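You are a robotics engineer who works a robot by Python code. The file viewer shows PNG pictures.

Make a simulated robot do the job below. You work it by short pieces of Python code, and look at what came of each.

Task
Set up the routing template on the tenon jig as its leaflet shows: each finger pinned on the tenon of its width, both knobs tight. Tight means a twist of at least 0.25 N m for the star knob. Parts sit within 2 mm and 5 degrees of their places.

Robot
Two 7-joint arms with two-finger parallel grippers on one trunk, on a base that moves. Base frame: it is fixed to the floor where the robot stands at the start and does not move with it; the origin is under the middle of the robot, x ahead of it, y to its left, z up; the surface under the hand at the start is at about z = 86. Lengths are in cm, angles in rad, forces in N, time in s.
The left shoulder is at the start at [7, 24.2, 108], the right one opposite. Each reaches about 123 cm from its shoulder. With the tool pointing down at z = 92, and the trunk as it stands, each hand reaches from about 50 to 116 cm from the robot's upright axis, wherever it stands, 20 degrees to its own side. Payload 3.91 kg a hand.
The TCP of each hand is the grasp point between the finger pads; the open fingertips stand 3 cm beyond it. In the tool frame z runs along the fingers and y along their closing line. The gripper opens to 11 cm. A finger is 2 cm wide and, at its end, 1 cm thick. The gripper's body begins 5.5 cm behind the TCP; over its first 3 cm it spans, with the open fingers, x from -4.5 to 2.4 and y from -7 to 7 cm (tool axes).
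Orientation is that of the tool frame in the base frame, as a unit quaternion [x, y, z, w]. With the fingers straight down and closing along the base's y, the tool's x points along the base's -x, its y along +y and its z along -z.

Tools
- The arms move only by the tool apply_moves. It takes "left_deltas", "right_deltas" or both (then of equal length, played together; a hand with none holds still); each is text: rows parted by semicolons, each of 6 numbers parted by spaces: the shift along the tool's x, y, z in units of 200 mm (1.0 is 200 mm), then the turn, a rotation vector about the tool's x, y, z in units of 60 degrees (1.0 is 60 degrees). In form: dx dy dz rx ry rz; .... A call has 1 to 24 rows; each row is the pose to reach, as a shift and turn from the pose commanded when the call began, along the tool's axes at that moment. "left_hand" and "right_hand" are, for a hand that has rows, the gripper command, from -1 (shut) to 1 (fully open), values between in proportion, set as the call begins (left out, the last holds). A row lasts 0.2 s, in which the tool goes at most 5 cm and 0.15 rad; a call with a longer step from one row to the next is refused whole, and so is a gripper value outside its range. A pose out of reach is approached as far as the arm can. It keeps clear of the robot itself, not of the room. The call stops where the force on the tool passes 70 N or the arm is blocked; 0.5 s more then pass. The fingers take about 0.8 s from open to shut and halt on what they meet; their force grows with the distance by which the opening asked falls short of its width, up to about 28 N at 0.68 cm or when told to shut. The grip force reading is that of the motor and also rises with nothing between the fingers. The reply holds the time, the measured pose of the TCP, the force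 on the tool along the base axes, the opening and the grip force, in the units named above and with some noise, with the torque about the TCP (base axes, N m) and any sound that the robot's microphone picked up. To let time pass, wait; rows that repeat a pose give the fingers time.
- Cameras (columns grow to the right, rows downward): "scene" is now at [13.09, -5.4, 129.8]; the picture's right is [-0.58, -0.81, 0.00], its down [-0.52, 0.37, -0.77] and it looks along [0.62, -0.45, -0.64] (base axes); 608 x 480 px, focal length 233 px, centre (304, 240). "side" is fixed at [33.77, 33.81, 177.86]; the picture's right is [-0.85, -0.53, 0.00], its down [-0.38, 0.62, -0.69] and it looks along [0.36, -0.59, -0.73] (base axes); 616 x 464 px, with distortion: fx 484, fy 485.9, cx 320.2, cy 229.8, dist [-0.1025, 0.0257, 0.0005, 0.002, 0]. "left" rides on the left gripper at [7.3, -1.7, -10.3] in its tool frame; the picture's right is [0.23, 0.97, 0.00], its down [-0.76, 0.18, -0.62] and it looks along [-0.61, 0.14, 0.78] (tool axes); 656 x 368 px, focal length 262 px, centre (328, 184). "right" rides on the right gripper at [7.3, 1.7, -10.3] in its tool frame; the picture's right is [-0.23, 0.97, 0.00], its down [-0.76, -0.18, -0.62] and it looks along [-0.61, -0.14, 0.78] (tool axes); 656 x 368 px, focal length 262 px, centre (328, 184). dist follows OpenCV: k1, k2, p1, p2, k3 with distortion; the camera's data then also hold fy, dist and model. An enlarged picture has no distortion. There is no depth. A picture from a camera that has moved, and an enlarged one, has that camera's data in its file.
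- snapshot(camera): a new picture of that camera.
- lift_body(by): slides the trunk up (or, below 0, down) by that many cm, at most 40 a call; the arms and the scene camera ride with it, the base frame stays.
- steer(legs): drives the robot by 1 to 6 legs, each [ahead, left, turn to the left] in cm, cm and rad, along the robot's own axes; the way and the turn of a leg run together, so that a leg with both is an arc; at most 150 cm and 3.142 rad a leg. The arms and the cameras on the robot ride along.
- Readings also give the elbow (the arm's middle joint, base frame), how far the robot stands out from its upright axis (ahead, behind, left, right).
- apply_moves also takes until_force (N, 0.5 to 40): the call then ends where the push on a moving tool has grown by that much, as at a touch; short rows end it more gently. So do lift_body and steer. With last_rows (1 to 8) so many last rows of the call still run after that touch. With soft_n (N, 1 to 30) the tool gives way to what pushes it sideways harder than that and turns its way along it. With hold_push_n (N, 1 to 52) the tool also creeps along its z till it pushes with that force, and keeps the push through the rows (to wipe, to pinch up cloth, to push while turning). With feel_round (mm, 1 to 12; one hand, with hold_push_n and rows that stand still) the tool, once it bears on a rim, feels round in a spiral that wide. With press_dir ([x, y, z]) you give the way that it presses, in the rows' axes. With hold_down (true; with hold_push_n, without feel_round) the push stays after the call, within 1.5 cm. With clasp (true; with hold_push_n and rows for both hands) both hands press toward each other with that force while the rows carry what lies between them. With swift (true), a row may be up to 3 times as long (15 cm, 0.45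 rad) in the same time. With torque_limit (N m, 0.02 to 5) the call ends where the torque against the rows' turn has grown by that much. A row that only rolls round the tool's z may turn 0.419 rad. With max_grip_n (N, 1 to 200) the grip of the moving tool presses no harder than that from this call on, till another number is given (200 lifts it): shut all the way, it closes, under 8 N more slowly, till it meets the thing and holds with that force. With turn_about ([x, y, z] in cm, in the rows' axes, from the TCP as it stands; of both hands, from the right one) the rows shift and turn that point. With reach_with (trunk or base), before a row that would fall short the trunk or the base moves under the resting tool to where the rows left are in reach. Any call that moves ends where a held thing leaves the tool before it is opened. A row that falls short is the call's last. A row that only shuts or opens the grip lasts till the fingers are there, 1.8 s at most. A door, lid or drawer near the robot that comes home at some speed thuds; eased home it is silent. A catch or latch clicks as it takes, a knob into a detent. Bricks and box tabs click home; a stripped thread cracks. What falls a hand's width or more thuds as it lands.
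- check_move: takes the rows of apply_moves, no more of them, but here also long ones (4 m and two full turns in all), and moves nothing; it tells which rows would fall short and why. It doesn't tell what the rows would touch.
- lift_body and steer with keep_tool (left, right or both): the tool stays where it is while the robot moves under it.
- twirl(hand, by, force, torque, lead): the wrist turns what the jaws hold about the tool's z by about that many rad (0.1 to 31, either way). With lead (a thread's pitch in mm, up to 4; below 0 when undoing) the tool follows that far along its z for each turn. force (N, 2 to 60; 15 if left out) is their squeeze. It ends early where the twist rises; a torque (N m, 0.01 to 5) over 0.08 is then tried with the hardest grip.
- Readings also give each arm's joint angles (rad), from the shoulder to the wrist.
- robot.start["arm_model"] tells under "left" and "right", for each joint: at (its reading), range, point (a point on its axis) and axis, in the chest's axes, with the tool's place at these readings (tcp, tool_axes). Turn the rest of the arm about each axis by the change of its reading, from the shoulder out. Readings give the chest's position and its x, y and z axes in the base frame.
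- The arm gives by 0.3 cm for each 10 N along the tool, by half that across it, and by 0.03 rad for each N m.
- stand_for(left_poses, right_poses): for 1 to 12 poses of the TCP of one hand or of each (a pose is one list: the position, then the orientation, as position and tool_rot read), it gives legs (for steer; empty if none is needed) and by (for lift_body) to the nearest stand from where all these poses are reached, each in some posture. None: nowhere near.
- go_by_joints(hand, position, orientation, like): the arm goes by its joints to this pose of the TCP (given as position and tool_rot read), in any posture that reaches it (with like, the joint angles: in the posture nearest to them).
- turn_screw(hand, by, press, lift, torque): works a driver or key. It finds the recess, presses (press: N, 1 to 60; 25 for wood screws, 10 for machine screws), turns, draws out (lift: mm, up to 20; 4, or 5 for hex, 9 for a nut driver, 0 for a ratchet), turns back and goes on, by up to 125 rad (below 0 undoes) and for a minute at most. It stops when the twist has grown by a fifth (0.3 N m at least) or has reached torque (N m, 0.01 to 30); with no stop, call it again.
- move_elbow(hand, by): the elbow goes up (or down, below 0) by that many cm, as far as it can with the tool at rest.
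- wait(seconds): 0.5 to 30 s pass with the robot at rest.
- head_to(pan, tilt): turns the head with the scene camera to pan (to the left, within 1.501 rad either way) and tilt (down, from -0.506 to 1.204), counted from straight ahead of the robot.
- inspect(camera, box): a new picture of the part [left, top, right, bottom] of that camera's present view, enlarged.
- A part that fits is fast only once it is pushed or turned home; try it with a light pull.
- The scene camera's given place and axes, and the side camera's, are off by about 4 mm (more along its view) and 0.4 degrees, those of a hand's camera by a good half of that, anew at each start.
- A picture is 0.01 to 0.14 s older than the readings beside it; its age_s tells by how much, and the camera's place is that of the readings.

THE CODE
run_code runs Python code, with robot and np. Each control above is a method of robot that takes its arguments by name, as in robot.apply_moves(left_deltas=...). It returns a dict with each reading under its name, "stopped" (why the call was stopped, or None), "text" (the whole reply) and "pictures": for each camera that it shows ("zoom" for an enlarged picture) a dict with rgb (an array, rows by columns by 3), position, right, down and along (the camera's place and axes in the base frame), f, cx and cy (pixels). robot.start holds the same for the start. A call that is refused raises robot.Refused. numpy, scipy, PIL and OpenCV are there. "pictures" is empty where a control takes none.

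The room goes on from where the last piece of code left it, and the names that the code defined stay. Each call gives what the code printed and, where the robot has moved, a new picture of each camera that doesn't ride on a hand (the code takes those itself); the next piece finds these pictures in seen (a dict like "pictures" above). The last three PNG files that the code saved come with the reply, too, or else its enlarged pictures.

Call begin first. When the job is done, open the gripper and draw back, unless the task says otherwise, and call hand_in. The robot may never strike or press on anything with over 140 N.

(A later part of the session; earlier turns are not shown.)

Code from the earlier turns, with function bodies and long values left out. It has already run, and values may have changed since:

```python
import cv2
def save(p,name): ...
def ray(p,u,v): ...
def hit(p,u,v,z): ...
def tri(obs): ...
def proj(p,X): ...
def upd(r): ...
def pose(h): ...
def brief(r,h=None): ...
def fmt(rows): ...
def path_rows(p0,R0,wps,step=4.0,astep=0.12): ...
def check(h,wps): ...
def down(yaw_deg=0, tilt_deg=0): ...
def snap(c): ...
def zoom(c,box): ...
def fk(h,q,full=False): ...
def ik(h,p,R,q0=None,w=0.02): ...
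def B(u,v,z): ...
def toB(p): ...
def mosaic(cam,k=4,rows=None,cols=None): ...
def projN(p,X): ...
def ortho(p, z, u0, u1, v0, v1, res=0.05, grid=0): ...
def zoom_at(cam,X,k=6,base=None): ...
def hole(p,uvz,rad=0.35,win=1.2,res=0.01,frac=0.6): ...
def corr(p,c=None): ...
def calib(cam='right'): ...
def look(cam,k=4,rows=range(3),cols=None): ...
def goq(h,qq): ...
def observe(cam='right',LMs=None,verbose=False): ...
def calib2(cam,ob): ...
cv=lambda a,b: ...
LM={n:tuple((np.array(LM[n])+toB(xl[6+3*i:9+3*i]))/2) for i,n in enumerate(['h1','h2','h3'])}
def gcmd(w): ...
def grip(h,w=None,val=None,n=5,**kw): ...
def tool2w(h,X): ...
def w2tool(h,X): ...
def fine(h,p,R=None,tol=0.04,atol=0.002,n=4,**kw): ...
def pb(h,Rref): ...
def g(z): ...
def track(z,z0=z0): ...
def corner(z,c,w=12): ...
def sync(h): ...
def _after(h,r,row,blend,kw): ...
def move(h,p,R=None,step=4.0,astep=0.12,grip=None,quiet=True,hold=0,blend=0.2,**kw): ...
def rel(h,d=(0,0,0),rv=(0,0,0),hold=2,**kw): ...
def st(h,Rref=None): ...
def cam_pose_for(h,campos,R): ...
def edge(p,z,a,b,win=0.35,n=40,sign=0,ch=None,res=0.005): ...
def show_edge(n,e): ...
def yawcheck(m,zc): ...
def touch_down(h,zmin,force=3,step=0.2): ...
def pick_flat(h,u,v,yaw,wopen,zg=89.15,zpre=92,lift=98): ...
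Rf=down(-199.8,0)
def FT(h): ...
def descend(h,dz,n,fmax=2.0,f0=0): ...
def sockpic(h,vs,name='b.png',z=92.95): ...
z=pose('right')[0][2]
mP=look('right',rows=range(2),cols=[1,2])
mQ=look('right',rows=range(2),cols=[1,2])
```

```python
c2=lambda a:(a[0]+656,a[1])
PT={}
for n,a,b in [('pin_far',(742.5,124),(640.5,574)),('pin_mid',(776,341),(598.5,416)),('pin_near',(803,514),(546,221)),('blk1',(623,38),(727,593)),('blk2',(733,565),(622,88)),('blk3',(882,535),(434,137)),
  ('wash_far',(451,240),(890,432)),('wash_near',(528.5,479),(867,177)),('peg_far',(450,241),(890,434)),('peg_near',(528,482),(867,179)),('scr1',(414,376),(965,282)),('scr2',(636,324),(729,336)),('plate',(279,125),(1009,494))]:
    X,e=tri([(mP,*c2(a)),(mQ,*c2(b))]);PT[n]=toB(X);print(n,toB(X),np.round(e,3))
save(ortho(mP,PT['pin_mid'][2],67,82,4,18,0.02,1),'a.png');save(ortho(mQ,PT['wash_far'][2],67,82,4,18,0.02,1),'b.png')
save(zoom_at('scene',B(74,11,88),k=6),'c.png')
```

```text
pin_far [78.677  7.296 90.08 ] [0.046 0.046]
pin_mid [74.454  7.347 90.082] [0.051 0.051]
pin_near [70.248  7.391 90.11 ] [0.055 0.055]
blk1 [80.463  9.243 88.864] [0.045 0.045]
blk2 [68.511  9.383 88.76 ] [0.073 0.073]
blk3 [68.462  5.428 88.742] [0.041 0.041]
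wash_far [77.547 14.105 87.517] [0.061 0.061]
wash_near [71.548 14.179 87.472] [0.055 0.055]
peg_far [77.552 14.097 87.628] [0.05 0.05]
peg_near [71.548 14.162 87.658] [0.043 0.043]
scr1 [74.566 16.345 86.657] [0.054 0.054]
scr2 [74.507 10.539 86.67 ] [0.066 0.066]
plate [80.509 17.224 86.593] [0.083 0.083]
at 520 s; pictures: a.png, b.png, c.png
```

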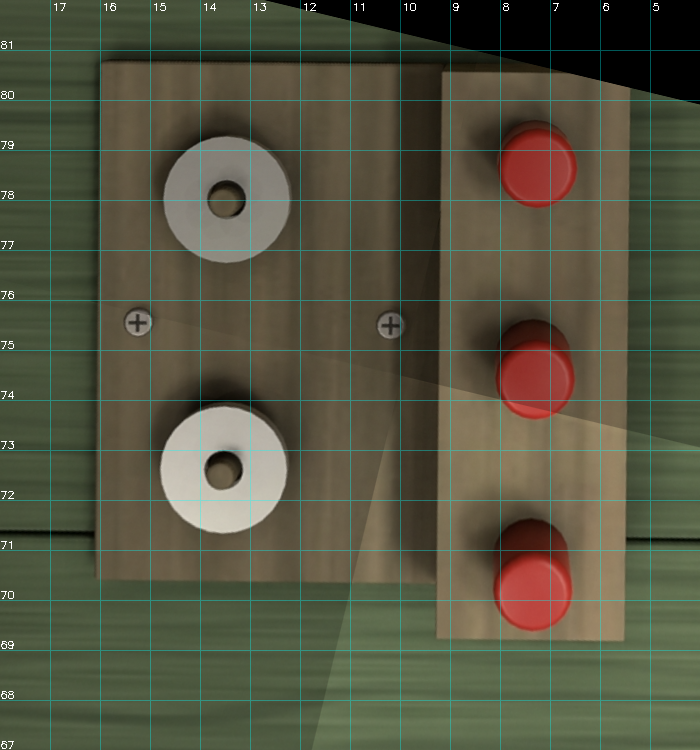

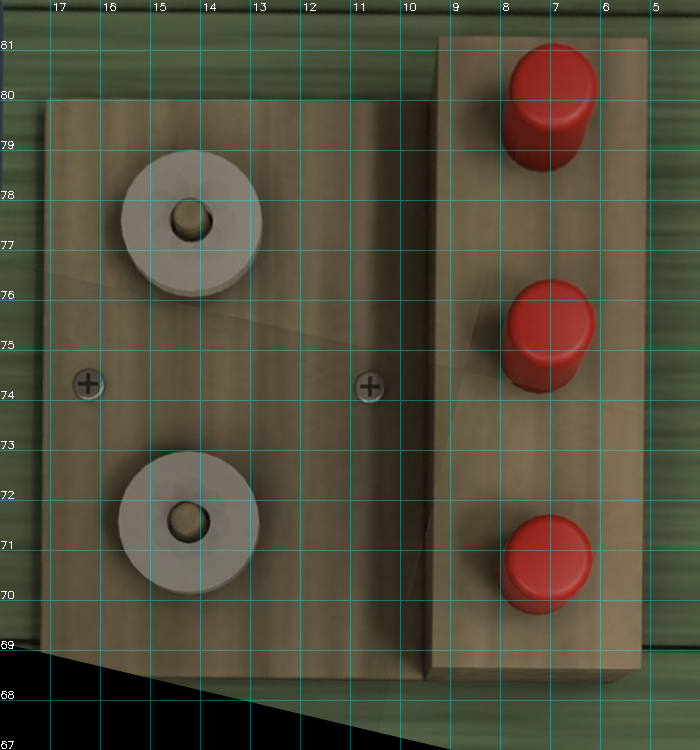

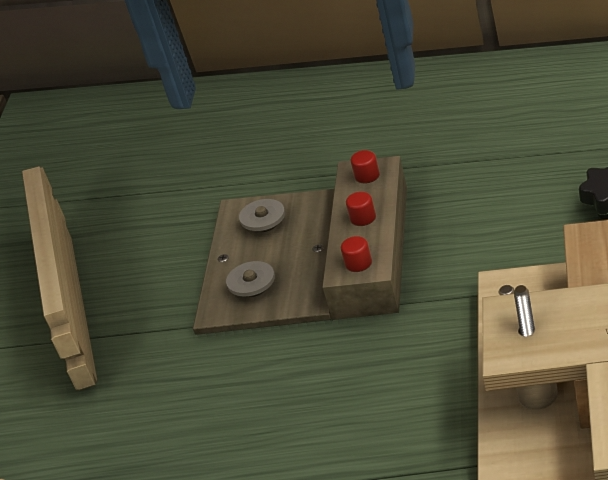

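```python
R0=down(-19.8,0)
def pick_pin(u,v):
    move('right',B(u,v,99),R0,grip=gcmd(3.2))
    move('right',B(u,v,94.2),R0,step=1.5,hold=3);st('right')
    touch_down('right',91.3)
    zt=pose('right')[0][2]
    if zt>92.2 or zt<91.5: print('odd height');return False
    move('right',B(u,v,zt+0.18),R0,hold=3,blend=0)
    grip('right',val=-1,n=6);upd(robot.wait(seconds=0.5));st('right')
    for i in range(3): rel('right',(0,0,1.0),step=0.35);st('right')
    move('right',B(u,v,102),R0,step=2,hold=2)
    return True
pick_pin(70.25,7.3)
z=zoom_at('right',tool2w('right',[0,0,3.5]),k=5);save(z,'b.png')
save(zoom_at('scene',tool2w('right',[0,0,3.5]),k=6),'a.png')
```

```text
right uvz [70.223  7.247 94.31 ] cmd [70.245  7.289 94.222] rot [-0.181 -0.03   0.082] F [-0.6  0.2 -0.4] T [0.02 0.02 0.03] w 3.19 gf 0.1
touch right uvz [70.202  7.367 91.84 ] cmd [70.245  7.289 91.84 ] rot [-0.181 -0.03   0.082] F [-0.4  0.2 -0.8] T [-0.03  0.02  0.  ] w 3.19 gf 0.1
right uvz [70.111  7.356 92.01 ] cmd [70.25  7.3  92.02] rot [0.226 0.037 0.103] F [ 0.2  0.5 -0.2] T [0.03 0.01 0.01] w 1.43 gf 27.8
right uvz [70.312  7.416 92.95 ] cmd [70.25  7.3  93.02] rot [ 0.132 -0.095  0.103] F [ 0.  -0.3  0.9] T [ 0.01 -0.01  0.01] w 1.43 gf 28.2
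right uvz [70.149  7.338 93.91 ] cmd [70.25  7.3  94.02] rot [0.113 0.019 0.103] F [ 0.2 -0.7 -0.4] T [-0.02  0.03 -0.03] w 1.42 gf 28.0
right uvz [70.371  7.246 95.02 ] cmd [70.25  7.3  95.02] rot [0.113 0.019 0.103] F [-0.8 -0.3 -0.7] T [-0.01  0.02 -0.01] w 1.42 gf 27.6
at 535 s; pictures: scene, side, b.png, a.png
```

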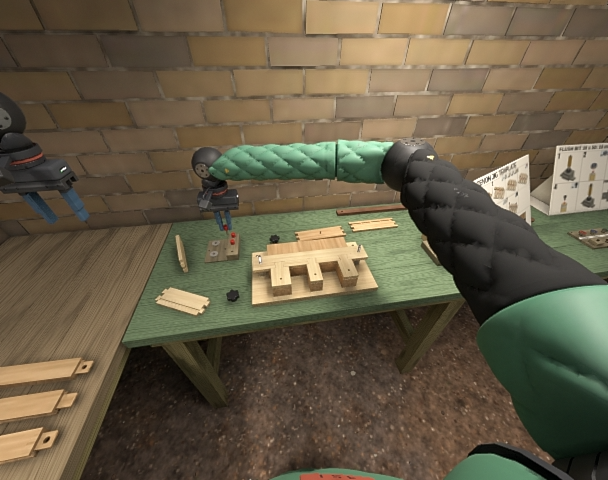

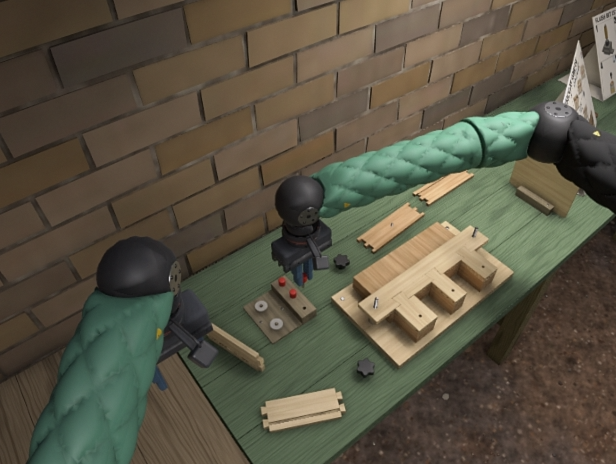

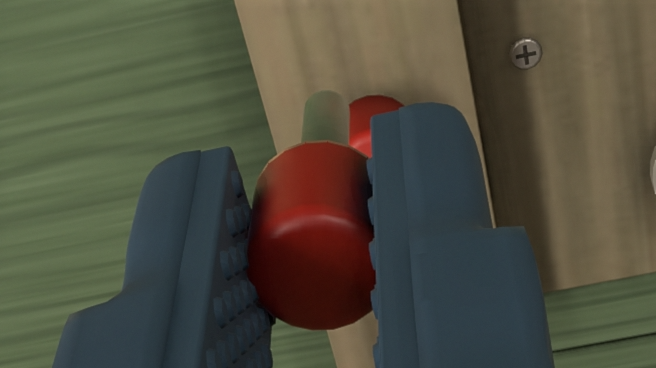

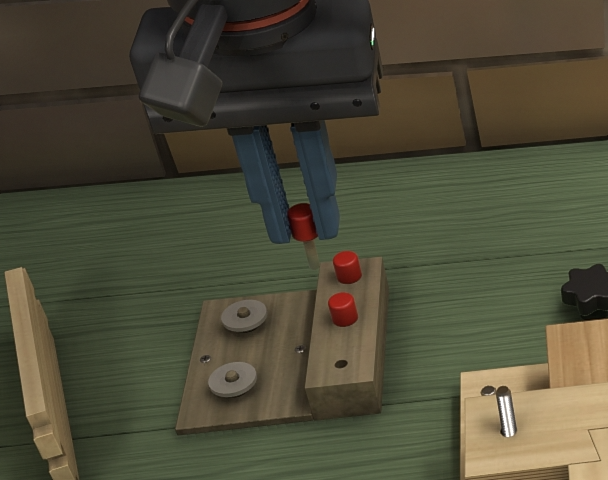

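```python
def pinview(n,name='b.png'):
    u,v,_=LM[n];upd(robot.wait(seconds=0.5));st('right')
    p=corr(zoom_at('right',B(u,v,93.6),k=6));o=ortho(p,92.97,u-1.2,u+2.5,v-1.6,v+1.6,0.007,0.5)
    s=zoom_at('scene',B(u,v,94),k=6);c=proj(s,B(u,v,94)).astype(int);s1=cv2.resize(s['rgb'][c[1]-66:c[1]+66,c[0]-50:c[0]+50],(400,o.shape[0]),interpolation=cv2.INTER_CUBIC)
    s=zoom_at('side',B(u,v,94),k=6);c=proj(s,B(u,v,94)).astype(int);s2=cv2.resize(s['rgb'][c[1]-66:c[1]+66,c[0]-50:c[0]+50],(400,o.shape[0]),interpolation=cv2.INTER_CUBIC)
    save(np.hstack([o,s1,s2]),name);print('cam',toB(p['position']));return p
u,v,_=LM['h3']
move('right',B(70,5,104),R0)
move('right',B(u,v-0.1,104),R0,step=3.5)
move('right',B(u,v-0.1,99.2),R0,step=1.2,hold=3)
p=pinview('h3')
```

```text
right uvz [ 50.93  -29.396  99.05 ] cmd [ 50.96  -29.402  99.17 ] rot [ 0.105 -0.076  0.082] F [ 0.5 -0.2  0.2] T [-0.01  0.01  0.01] w 1.42 gf 27.7
cam [ 43.692 -27.613 109.373]
at 541 s; pictures: scene, side, b.png
```

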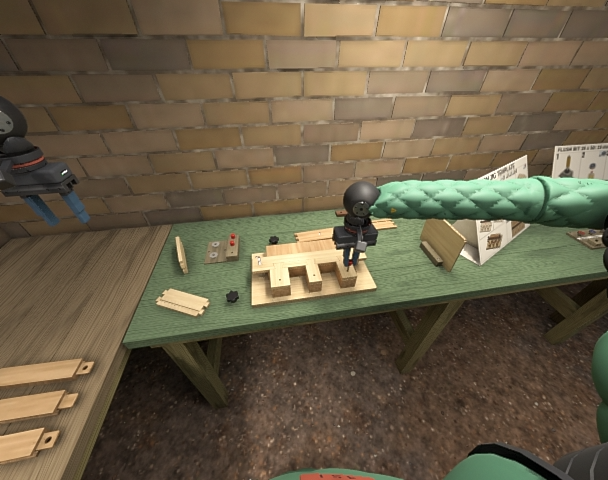

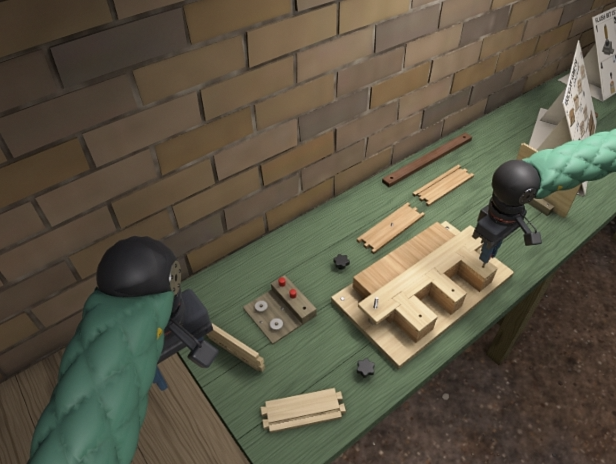

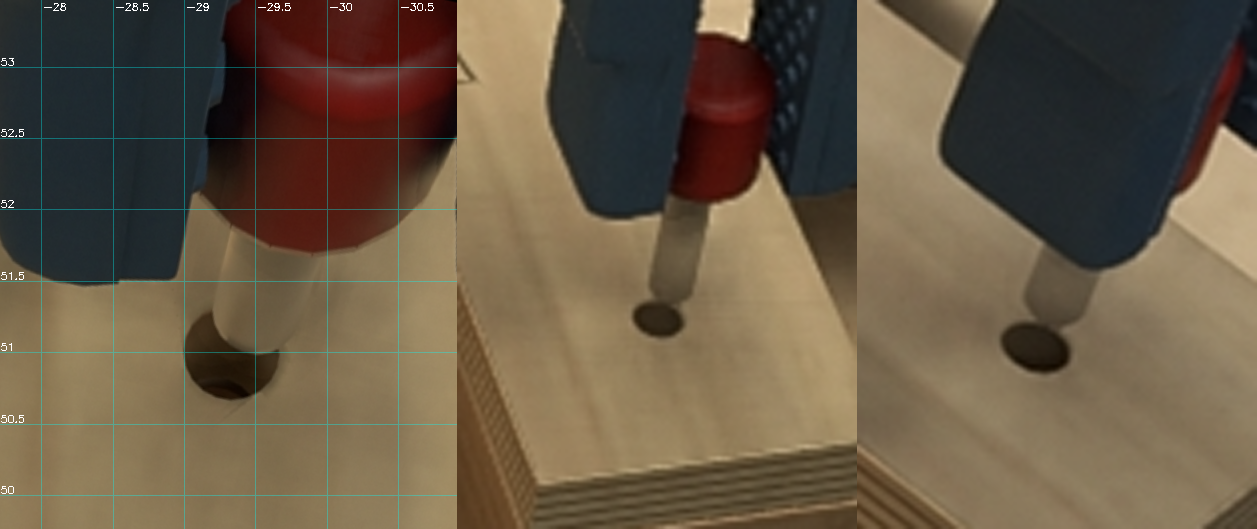

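```python
rel('right',(0,0.1,-0.4),hold=4)
p=pinview('h3','a.png')
descend('right',0.2,5)
p=pinview('h3')
```

```text
right uvz [ 50.784 -29.341  98.67 ] cmd [ 50.96  -29.302  98.77 ] rot [0.087 0.037 0.082] F [-0.8 -0.1 -0.6] T [ 0.01  0.   -0.01] w 1.42 gf 27.8
cam [ 43.778 -27.435 108.983]
right uvz [ 50.904 -29.32   98.57 ] cmd [ 50.96  -29.302  98.57 ] rot [ 0.105 -0.076  0.082] F [ 0.7  0.2 -0.3] T [ 0.04 -0.03  0.05] w 1.42 gf 27.7
right uvz [ 50.821 -29.476  98.43 ] cmd [ 50.96  -29.302  98.37 ] rot [0.087 0.037 0.082] F [-0.   0.1  0.4] T [-0.02 -0.01  0.  ] w 1.42 gf 28.2
right uvz [ 50.989 -29.322  98.19 ] cmd [ 50.96  -29.302  98.17 ] rot [0.087 0.037 0.082] F [-0.1 -1.1 -0.4] T [ 0.   -0.01  0.  ] w 1.42 gf 27.8
right uvz [ 51.028 -29.404  97.93 ] cmd [ 50.96  -29.302  97.97 ] rot [ 0.463 -0.133  0.082] F [0.3 1.9 1. ] T [0.12 0.03 0.01] w 1.42 gf 28.4
right uvz [ 51.017 -29.281  97.92 ] cmd [ 50.96  -29.302  97.77 ] rot [ 0.256 -0.283  0.082] F [-0.3  0.3  0.9] T [ 0.04 -0.02  0.01] w 1.42 gf 27.1
right uvz [ 51.014 -29.271  97.92 ] cmd [ 50.96  -29.302  97.77 ] rot [ 0.256 -0.283  0.082] F [-0.3  0.6  1.9] T [ 0.01  0.01 -0.01] w 1.42 gf 27.4
cam [ 43.746 -27.435 108.183]
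at 548 s; pictures: scene, side, a.png, b.png
```

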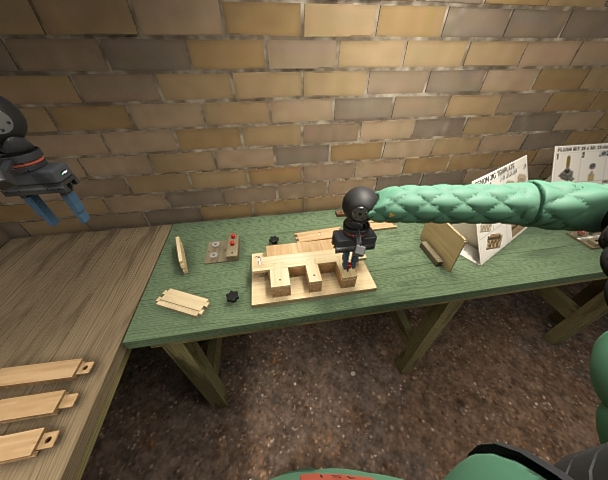

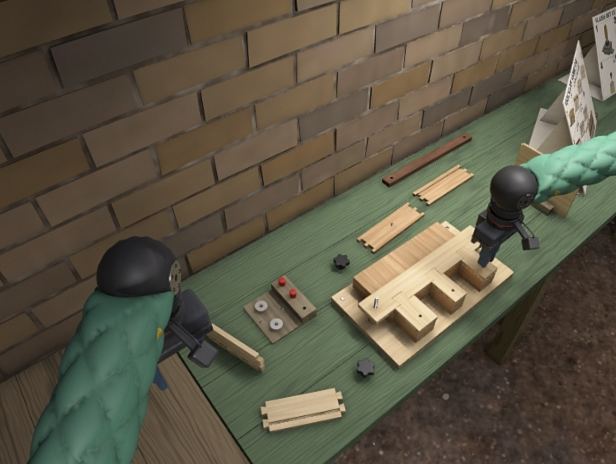

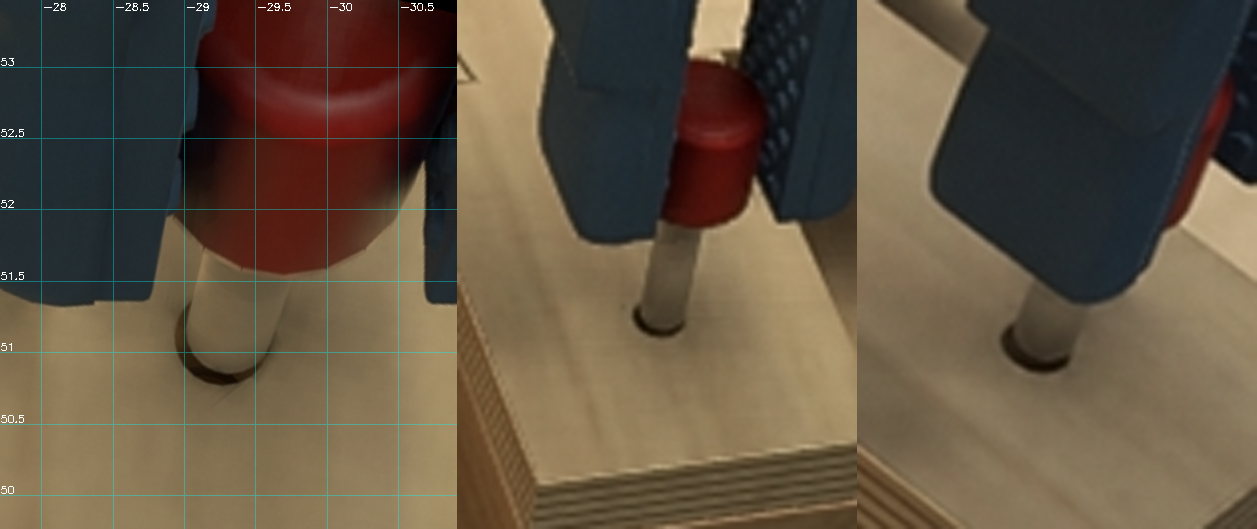

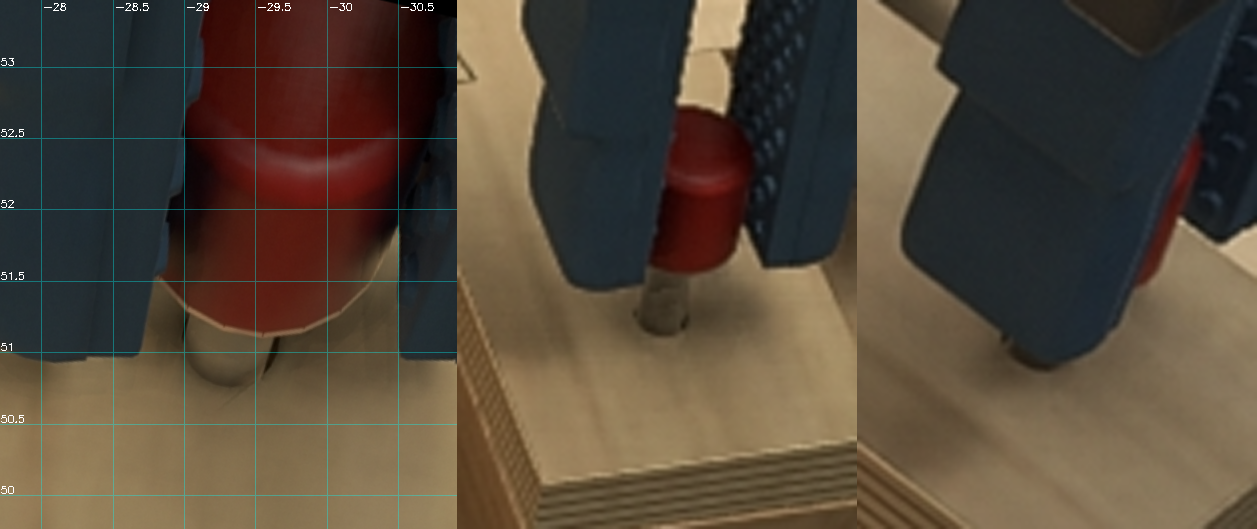

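```python
descend('right',0.25,10,fmax=7)
p=pinview('h3')
```

```text
right uvz [ 50.998 -29.256  97.5  ] cmd [ 50.96  -29.302  97.52 ] rot [ 0.237 -0.17   0.082] F [-0.3  0.3  1.8] T [ 0.01  0.   -0.01] w 1.42 gf 28.3
right uvz [ 51.009 -29.379  97.29 ] cmd [ 50.96  -29.302  97.27 ] rot [ 0.237 -0.17   0.082] F [ 1.  -0.8  3.3] T [ 0.04 -0.05  0.01] w 1.42 gf 28.1
right uvz [ 50.985 -29.25   97.18 ] cmd [ 50.96  -29.302  97.02 ] rot [ 0.482 -0.246  0.082] F [1.1 2.9 3.5] T [ 0.13 -0.06  0.  ] w 1.42 gf 28.3
right uvz [ 50.977 -29.316  96.98 ] cmd [ 50.96  -29.302  96.77 ] rot [ 0.463 -0.133  0.082] F [-0.1  2.8  2.3] T [ 0.15 -0.    0.  ] w 1.42 gf 28.1
right uvz [ 51.071 -29.283  96.93 ] cmd [ 50.96  -29.302  96.52 ] rot [0.294 0.188 0.195] F [-4.   0.7  9.5] T [0.06 0.18 0.  ] w 1.42 gf 28.0
right uvz [ 51.071 -29.283  96.93 ] cmd [ 50.96  -29.302  96.52 ] rot [0.181 0.169 0.195] F [-3.5  0.9  9.3] T [ 0.02  0.12 -0.02] w 1.42 gf 27.7
cam [ 43.786 -27.368 107.303]
at 554 s; pictures: scene, side, b.png
```

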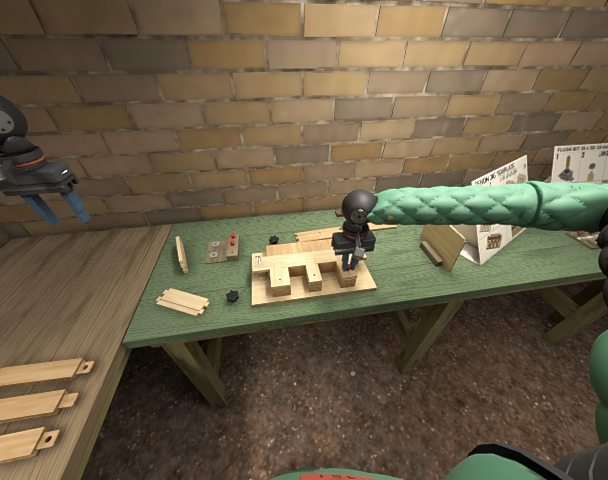

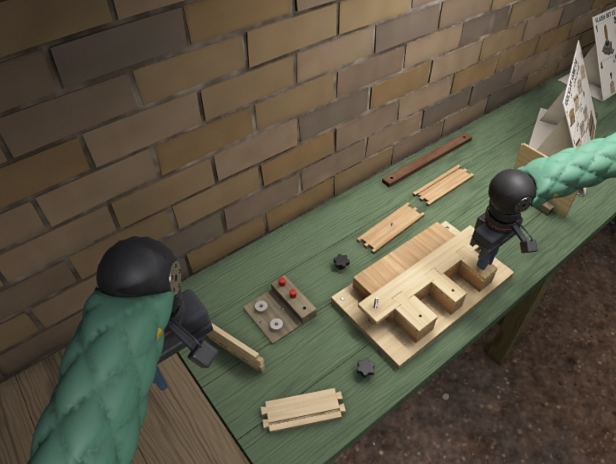

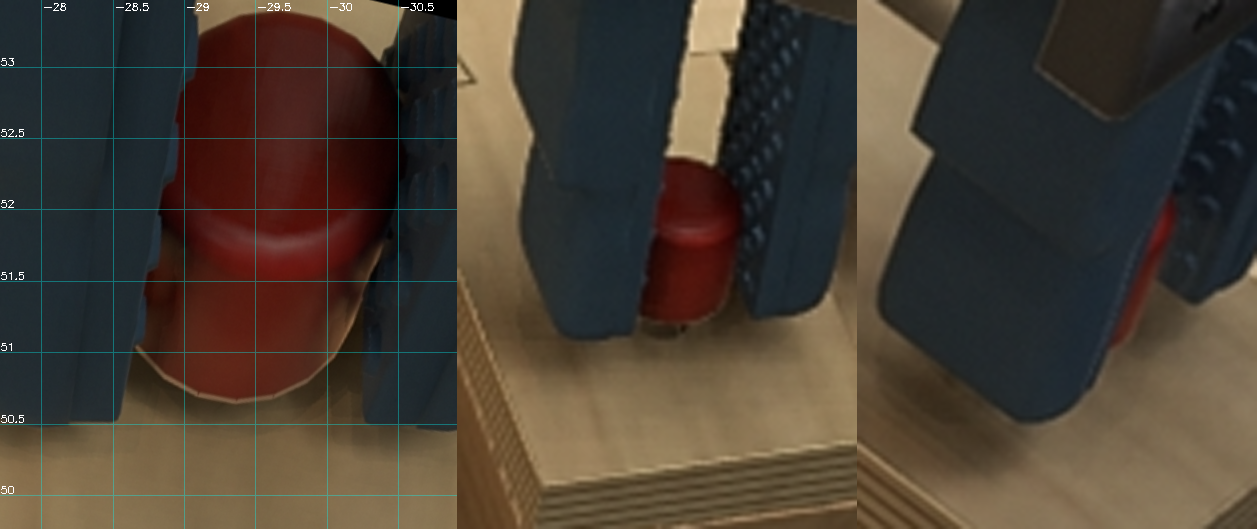

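```python
def push_in(h,zgoal,fmax=12,dz=0.15,n=14):
    for i in range(n):
        F,T=FT(h)
        d=np.clip(F[:2]*0.02,-0.08,0.08)*(np.abs(F[:2])>1.0)
        down_=dz if F[2]<fmax*0.6 else (0.05 if F[2]<fmax else 0)
        rel(h,(d[0],d[1],-down_),hold=4);st(h)
        if pose(h)[0][2]<zgoal and FT(h)[0][2]>5: return True
    return False
push_in('right',96.3,n=10)
p=pinview('h3')
```

```text
right uvz [ 51.049 -29.28   96.9  ] cmd [ 50.89  -29.302  96.47 ] rot [ 0.218 -0.057 -0.031] F [-2.1  0.6 10.6] T [0.02 0.05 0.01] w 1.42 gf 28.1
right uvz [ 50.853 -29.327  96.69 ] cmd [ 50.848 -29.302  96.42 ] rot [ 0.274 -0.396  0.082] F [3.1 2.6 7.8] T [ 0.05 -0.12  0.  ] w 1.42 gf 28.2
right uvz [ 50.878 -29.308  96.69 ] cmd [ 50.91 -29.25  96.37] rot [ 0.124 -0.189  0.082] F [0.4 0.8 7.1] T [ 0.01 -0.02  0.01] w 1.42 gf 27.8
right uvz [ 51.043 -29.293  96.5  ] cmd [ 50.91 -29.25  96.22] rot [0.181 0.169 0.082] F [-2.4  1.6  6.9] T [ 0.04  0.17 -0.02] w 1.42 gf 28.5
right uvz [ 50.922 -29.282  96.28 ] cmd [ 50.863 -29.218  96.07 ] rot [ 0.124 -0.189  0.082] F [-0.6 -0.6  7.5] T [0.01 0.03 0.  ] w 1.42 gf 27.9
right uvz [ 50.919 -29.273  96.28 ] cmd [ 50.863 -29.218  96.07 ] rot [ 0.124 -0.189  0.082] F [-0.3 -0.5  7.9] T [-0.03 -0.02  0.01] w 1.42 gf 28.7
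cam [ 43.625 -27.392 106.493]
at 560 s; pictures: scene, side, b.png
```

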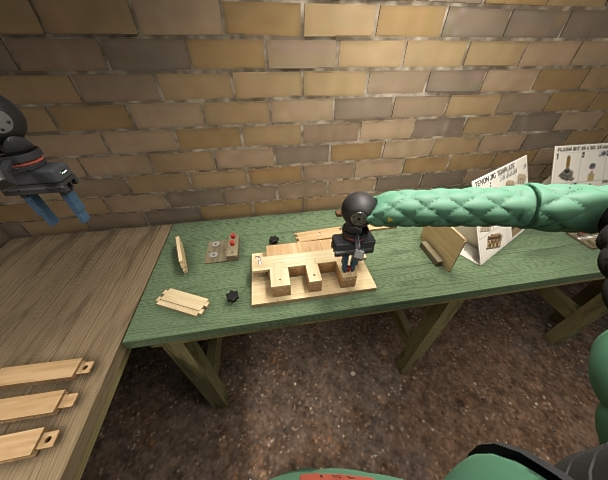

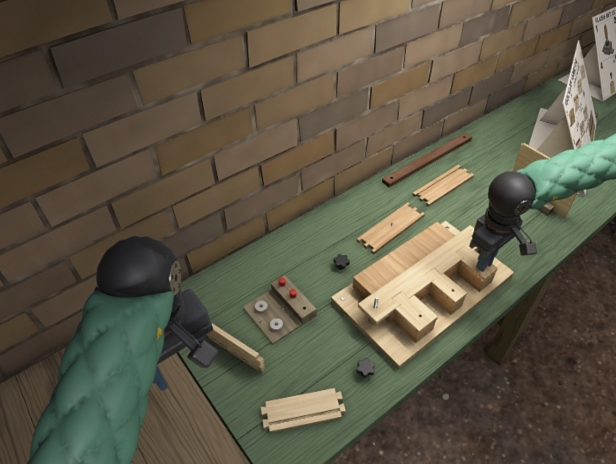

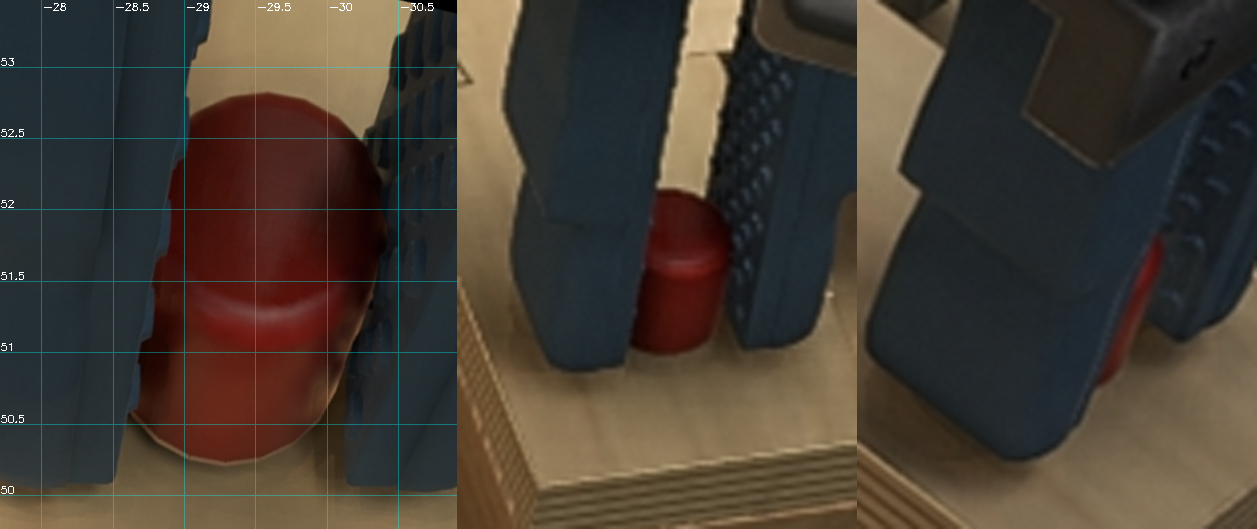

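```python
def seat(h,fend=16,n=8):
    for i in range(n):
        F,T=FT(h);d=np.clip(F[:2]*0.015,-0.06,0.06)*(np.abs(F[:2])>1.0)
        rel(h,(d[0],d[1],-0.15),hold=4);st(h)
        if FT(h)[0][2]>fend: return True
    return False
seat('right')
def release(h,w,up=6):
    F=FT(h)[0];rel(h,(0,0,max(0,F[2]-1)*0.03));grip(h,w=w);st(h);rel(h,(0,0,2),step=0.6);rel(h,(0,0,up),step=2.5,hold=0)
release('right',3.0)
save(zoom_at('scene',B(51,-29.3,93.5),k=6),'a.png')
```

```text
right uvz [ 50.897 -29.301  96.18 ] cmd [ 50.863 -29.218  95.92 ] rot [ 0.124 -0.189  0.082] F [-1.3 -0.8  7.7] T [-0.    0.01  0.  ] w 1.42 gf 27.5
right uvz [ 50.853 -29.264  96.18 ] cmd [ 50.843 -29.218  95.77 ] rot [ 0.124 -0.189  0.082] F [-0.9 -0.3  9.4] T [-0.05 -0.02 -0.01] w 1.42 gf 27.5
right uvz [ 50.849 -29.255  96.17 ] cmd [ 50.843 -29.218  95.62 ] rot [ 0.124 -0.189  0.082] F [-1.2 -0.3 13.6] T [-0.04 -0.01  0.  ] w 1.42 gf 28.7
right uvz [ 50.824 -29.242  96.15 ] cmd [ 50.826 -29.218  95.47 ] rot [ 0.029 -0.32   0.082] F [ 1.1 -1.  17.6] T [-0.08 -0.08  0.  ] w 1.42 gf 27.8
right uvz [ 50.961 -29.301  96.12 ] cmd [ 50.826 -29.218  95.968] rot [0.087 0.037 0.082] F [-0.1  0.4  0.1] T [ 0.01 -0.02  0.04] w 3.03 gf 0.1
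at 569 s; pictures: scene, side, a.png
```

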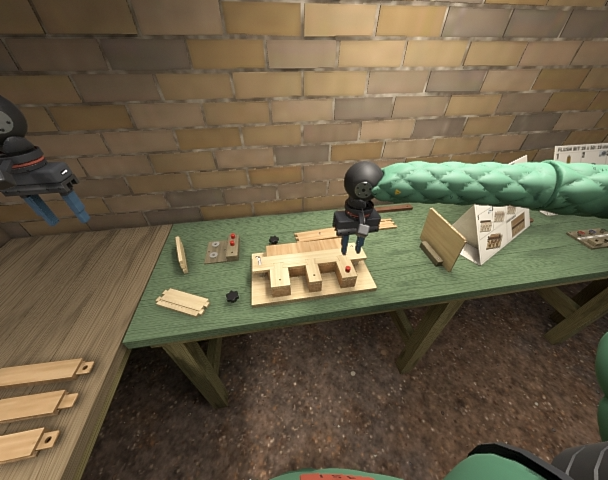

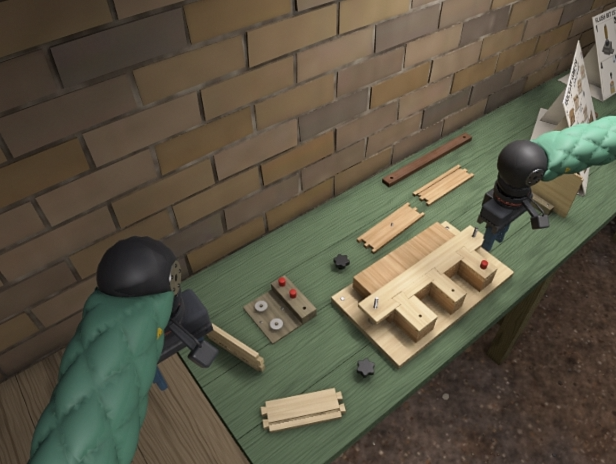

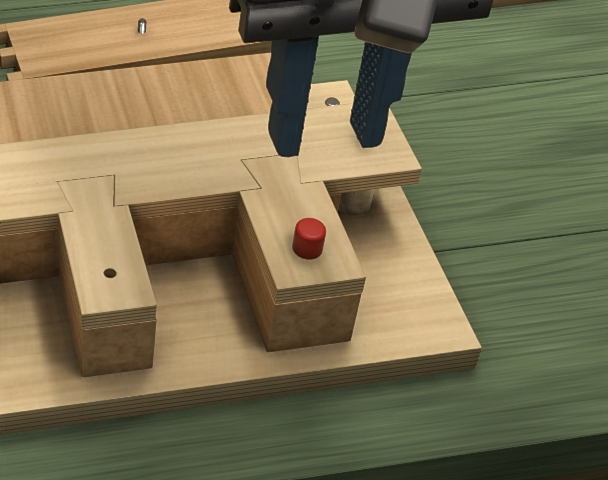

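```python
move('right',B(70,5,104),R0)
ok=pick_pin(74.45,7.28)
if ok:
    u,v,_=LM['h2']
    move('right',B(72,5,104),R0)
    move('right',B(u-0.05,v+0.1,104),R0,step=3.5)
    move('right',B(u-0.05,v+0.1,98.85),R0,step=1.2,hold=3)
    p=pinview('h2')
```

```text
right uvz [74.457  7.25  94.32 ] cmd [74.451  7.274 94.224] rot [-0.166 -0.12   0.082] F [0.6 0.  0.7] T [0.01 0.   0.01] w 3.24 gf 0.0
touch right uvz [74.45   7.332 91.92 ] cmd [74.451  7.274 91.92 ] rot [-0.166 -0.12   0.082] F [-0.1 -0.3 -0.5] T [ 0.   -0.01  0.01] w 3.24 gf 0.1
right uvz [74.504  7.329 91.97 ] cmd [74.45  7.28 92.1 ] rot [0.058 0.358 0.103] F [-0.1  0.2  0.1] T [0.06 0.02 0.02] w 1.44 gf 27.5
right uvz [74.474  7.203 92.98 ] cmd [74.45  7.28 93.1 ] rot [-0.056  0.339  0.103] F [ 0.4  0.1 -0.4] T [-0.02  0.   -0.02] w 1.44 gf 27.7
right uvz [74.394  7.249 93.97 ] cmd [74.45  7.28 94.1 ] rot [0.302 0.282 0.103] F [ 0.8  2.1 -1.3] T [ 0.11 -0.01  0.03] w 1.44 gf 28.3
right uvz [74.405  7.157 95.04 ] cmd [74.45  7.28 95.1 ] rot [0.076 0.245 0.216] F [-0.1 -0.6  0.1] T [ 0.02 -0.03 -0.01] w 1.44 gf 28.7
right uvz [ 50.887 -18.78   98.89 ] cmd [ 50.974 -18.799  98.858] rot [0.076 0.105 0.082] F [ 0.3  0.  -0.2] T [-0.02 -0.03  0.01] w 1.44 gf 27.3
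cam [ 43.712 -16.784 109.293]
at 591 s; pictures: scene, side, b.png
```

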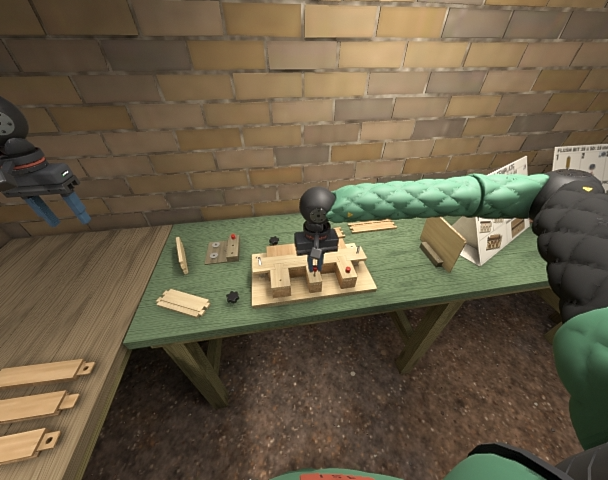

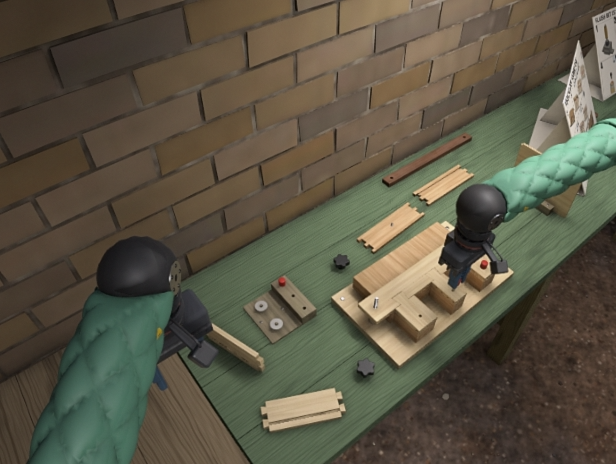

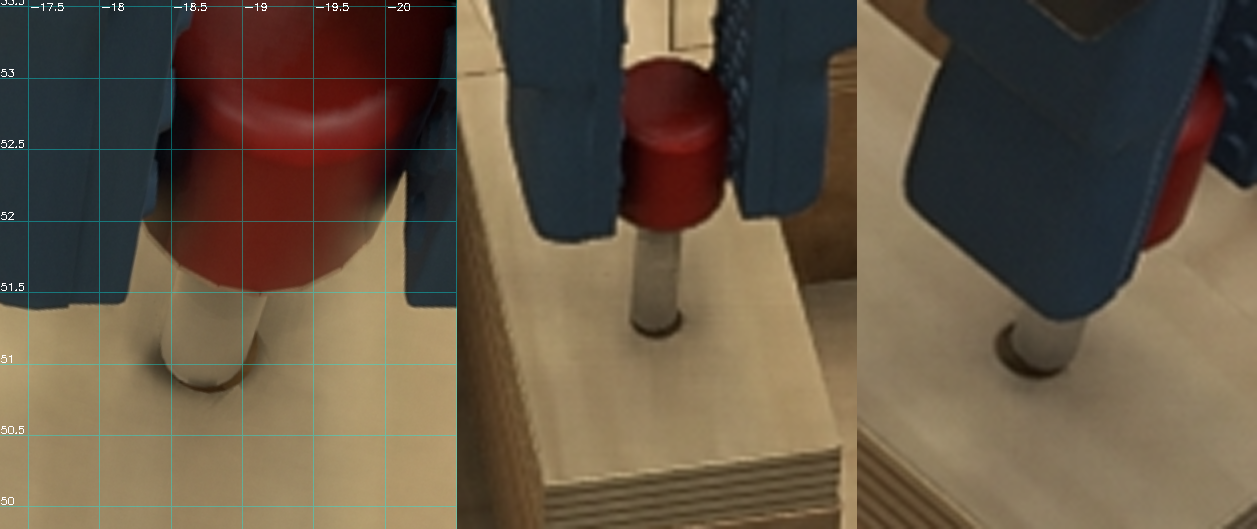

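```python
rel('right',(0.1,-0.08,-0.1),hold=4)
p=pinview('h2','a.png')
hitf=descend('right',0.2,5,fmax=3)
if not hitf:
    rel('right',(-0.03,-0.05,0))
    push_in('right',96.35,dz=0.2,n=16)
p=pinview('h2')
```

```text
right uvz [ 50.986 -18.914  98.82 ] cmd [ 51.074 -18.879  98.758] rot [0.076 0.105 0.082] F [ 0.2 -0.3 -1.2] T [-0.03  0.01  0.  ] w 1.44 gf 27.8
cam [ 43.714 -17.005 109.053]
right uvz [ 51.014 -18.841  98.57 ] cmd [ 51.074 -18.879  98.558] rot [0.076 0.105 0.082] F [-0.1 -0.6  0.6] T [ 0.    0.   -0.02] w 1.44 gf 28.1
right uvz [ 51.041 -18.948  98.41 ] cmd [ 51.074 -18.879  98.358] rot [0.076 0.105 0.082] F [0.  0.2 0.1] T [-0.02  0.    0.03] w 1.44 gf 28.3
right uvz [ 51.149 -19.017  98.19 ] cmd [ 51.074 -18.879  98.158] rot [0.076 0.105 0.082] F [ 0.7  0.5 -0.8] T [ 0.01 -0.04 -0.02] w 1.44 gf 28.0
right uvz [ 51.046 -18.904  97.98 ] cmd [ 51.074 -18.879  97.958] rot [0.076 0.105 0.082] F [-0.3 -0.2  0.8] T [ 0.01  0.03 -0.01] w 1.44 gf 27.7
right uvz [ 51.057 -18.996  97.85 ] cmd [ 51.074 -18.879  97.758] rot [0.076 0.105 0.082] F [-0.3  0.9  1.5] T [0.04 0.04 0.01] w 1.44 gf 28.0
right uvz [ 51.152 -19.026  97.73 ] cmd [ 51.066 -18.929  97.558] rot [0.076 0.105 0.082] F [0.1 0.  3.1] T [-0.04 -0.04  0.  ] w 1.44 gf 27.7
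right uvz [ 51.131 -18.843  97.44 ] cmd [ 51.066 -18.929  97.358] rot [0.076 0.105 0.082] F [ 0.1 -0.4  2.8] T [ 0.   -0.03  0.02] w 1.44 gf 28.2
right uvz [ 50.963 -18.848  97.37 ] cmd [ 51.066 -18.929  97.158] rot [ 0.018 -0.252 -0.144] F [2.5 0.5 2.5] T [-0.04 -0.12 -0.02] w 1.44 gf 28.0
right uvz [ 51.048 -18.819  97.21 ] cmd [ 51.115 -18.929  96.958] rot [ 0.094 -0.008 -0.031] F [ 0.2 -0.6  4. ] T [-0.03  0.01 -0.02] w 1.44 gf 28.0
right uvz [ 51.084 -18.859  97.01 ] cmd [ 51.115 -18.929  96.758] rot [-0.169  0.181 -0.031] F [-0.5 -1.6  6.2] T [-0.04  0.04 -0.03] w 1.44 gf 27.6
right uvz [ 51.084 -18.859  97.   ] cmd [ 51.115 -18.96   96.558] rot [-0.037  0.087  0.082] F [-0.8 -0.5  9.4] T [-0.01 -0.   -0.01] w 1.44 gf 27.8
right uvz [ 51.071 -18.885  96.85 ] cmd [ 51.115 -18.96   96.508] rot [-0.037  0.087  0.082] F [-1.1 -1.6 10. ] T [-0.04  0.04  0.03] w 1.44 gf 28.6
right uvz [ 51.124 -18.824  96.77 ] cmd [ 51.092 -18.991  96.458] rot [0.076 0.105 0.082] F [-0.7 -0.2  7.9] T [-0.02  0.07 -0.01] w 1.44 gf 27.9
right uvz [ 51.124 -18.824  96.72 ] cmd [ 51.092 -18.991  96.408] rot [0.076 0.105 0.082] F [-0.4 -1.   8.1] T [-0.05  0.05  0.01] w 1.44 gf 27.8
right uvz [ 51.076 -18.777  96.65 ] cmd [ 51.092 -18.991  96.358] rot [0.076 0.105 0.082] F [-1.2 -0.4  7.6] T [-0.05  0.06  0.  ] w 1.44 gf 28.2
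right uvz [ 51.024 -18.901  96.64 ] cmd [ 51.067 -18.991  96.308] rot [ 0.244 -0.215  0.082] F [1.8 1.5 8.3] T [ 0.07 -0.09  0.  ] w 1.44 gf 28.1
right uvz [ 51.05  -18.914  96.6  ] cmd [ 51.104 -18.962  96.258] rot [ 0.226 -0.102  0.082] F [-0.9  2.1  6.7] T [0.11 0.04 0.01] w 1.44 gf 27.9
right uvz [ 51.06  -18.762  96.19 ] cmd [ 51.104 -18.92   96.058] rot [-0.019 -0.026  0.082] F [-0.8 -0.3  8. ] T [ 0.    0.   -0.03] w 1.44 gf 28.2
right uvz [ 51.07  -18.758  96.18 ] cmd [ 51.104 -18.92   96.058] rot [-0.037  0.087  0.082] F [-1.1  0.6  8.2] T [0.02 0.05 0.01] w 1.44 gf 28.3
cam [ 43.936 -17.003 106.582]
at 614 s; pictures: scene, side, a.png, b.png
```

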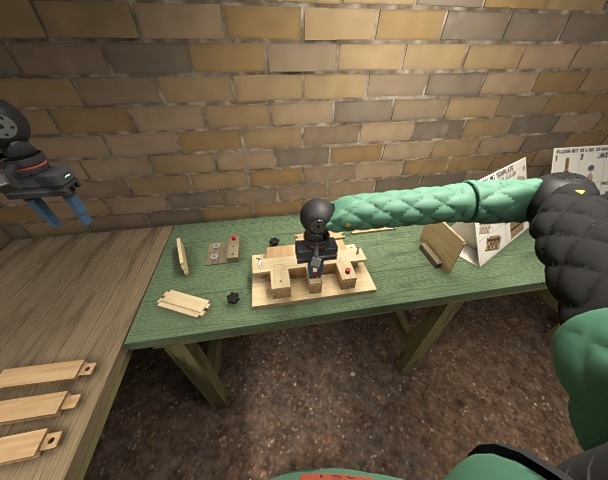

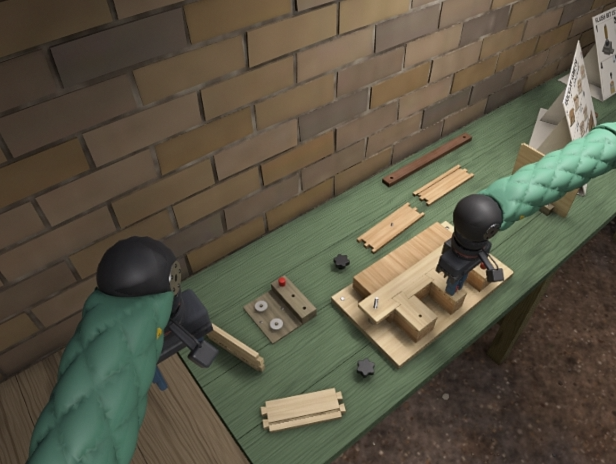

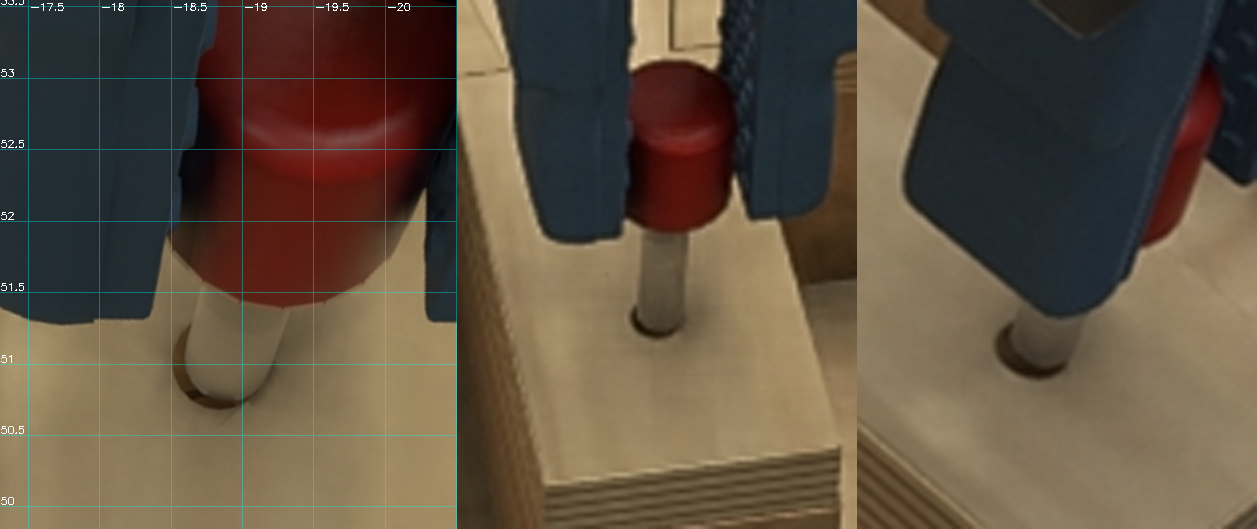

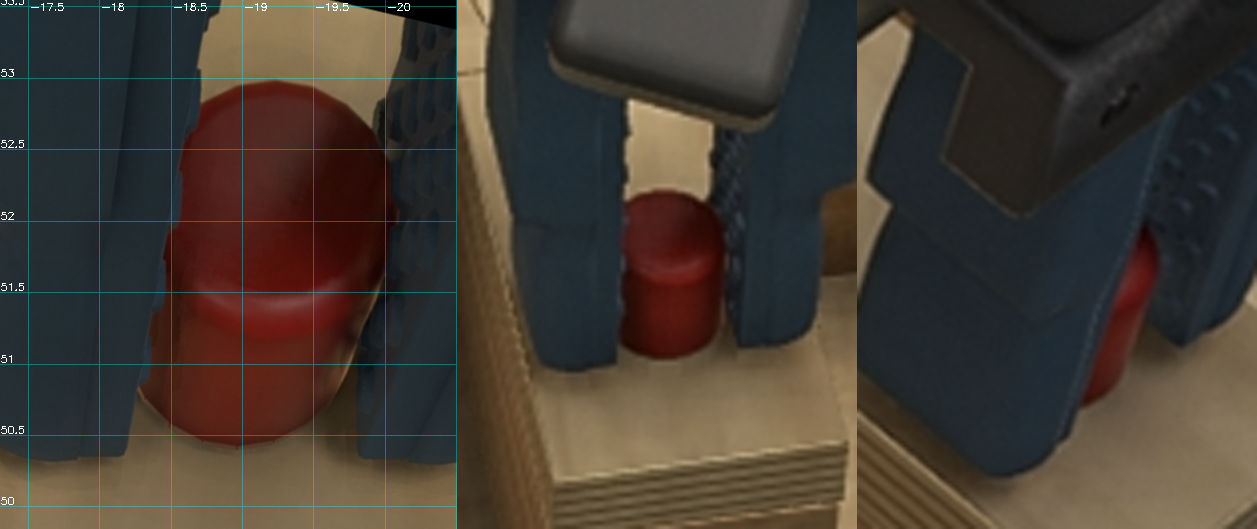

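```python
seat('right');release('right',3.0)
save(zoom_at('scene',B(51,-19,93.5),k=6),'a.png')
move('right',B(72,5,104),R0)
ok=pick_pin(78.68,7.24)
if ok:
    u,v,_=LM['h1']
    move('right',B(72,5,104),R0)
    move('right',B(u,v+0.03,104),R0,step=3.5)
    move('right',B(u,v+0.03,98.9),R0,step=1.2,hold=3)
    p=pinview('h1')
```

```text
right uvz [ 51.066 -18.749  96.14 ] cmd [ 51.088 -18.92   95.908] rot [-0.019 -0.026  0.082] F [-0.7 -1.2  8.4] T [-0.03  0.04  0.02] w 1.44 gf 27.6
right uvz [ 51.032 -18.771  96.24 ] cmd [ 51.088 -18.938  95.758] rot [-0.132 -0.045  0.082] F [-1.3 -1.6 12.5] T [-0.05  0.09  0.01] w 1.44 gf 27.7
right uvz [ 51.026 -18.784  96.24 ] cmd [ 51.068 -18.962  95.608] rot [ 0.094 -0.008  0.082] F [-2.6  1.8 16.9] T [ 0.04  0.04 -0.04] w 1.44 gf 27.8
right uvz [ 51.029 -18.762  96.23 ] cmd [ 51.068 -18.962  96.085] rot [-0.037  0.087  0.082] F [-0.  -0.5 -0.7] T [-0.    0.04  0.02] w 3.03 gf 0.0
right uvz [78.815  7.295 94.34 ] cmd [78.707  7.251 94.228] rot [ 0.    -0.    -0.098] F [0.3 1.  0.4] T [0.   0.   0.03] w 3.24 gf 0.0
touch right uvz [78.781  7.21  91.7  ] cmd [78.707  7.251 91.7  ] rot [ 0.    -0.    -0.098] F [ 0.   0.5 -0.4] T [-0.02  0.    0.02] w 3.24 gf 0.1
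right uvz [78.672  7.309 92.05 ] cmd [78.68  7.24 91.88] rot [-0.132  0.095 -0.123] F [-0.7 -0.1  0.1] T [-0.02 -0.02 -0.02] w 1.43 gf 28.3
right uvz [78.734  7.193 92.91 ] cmd [78.68  7.24 92.88] rot [-0.132  0.095 -0.123] F [-0.  -0.5 -0.2] T [ 0.    0.   -0.01] w 1.43 gf 27.8
right uvz [78.733  7.225 94.01 ] cmd [78.68  7.24 93.88] rot [-0.019  0.113 -0.123] F [0.3 1.  0.4] T [0.05 0.01 0.01] w 1.43 gf 28.3
right uvz [78.613  7.267 95.02 ] cmd [78.68  7.24 94.88] rot [-0.132  0.095 -0.123] F [-0.3 -0.  -0.3] T [-0.04  0.02 -0.03] w 1.43 gf 27.8
right uvz [51.144 -8.482 98.86 ] cmd [51.133 -8.477 98.89 ] rot [-0.105  0.076 -0.098] F [-0.5  0.2 -0.3] T [-0.    0.03  0.01] w 1.43 gf 27.7
cam [ 43.87   -6.595 109.122]
at 645 s; pictures: scene, side, a.png, b.png
```

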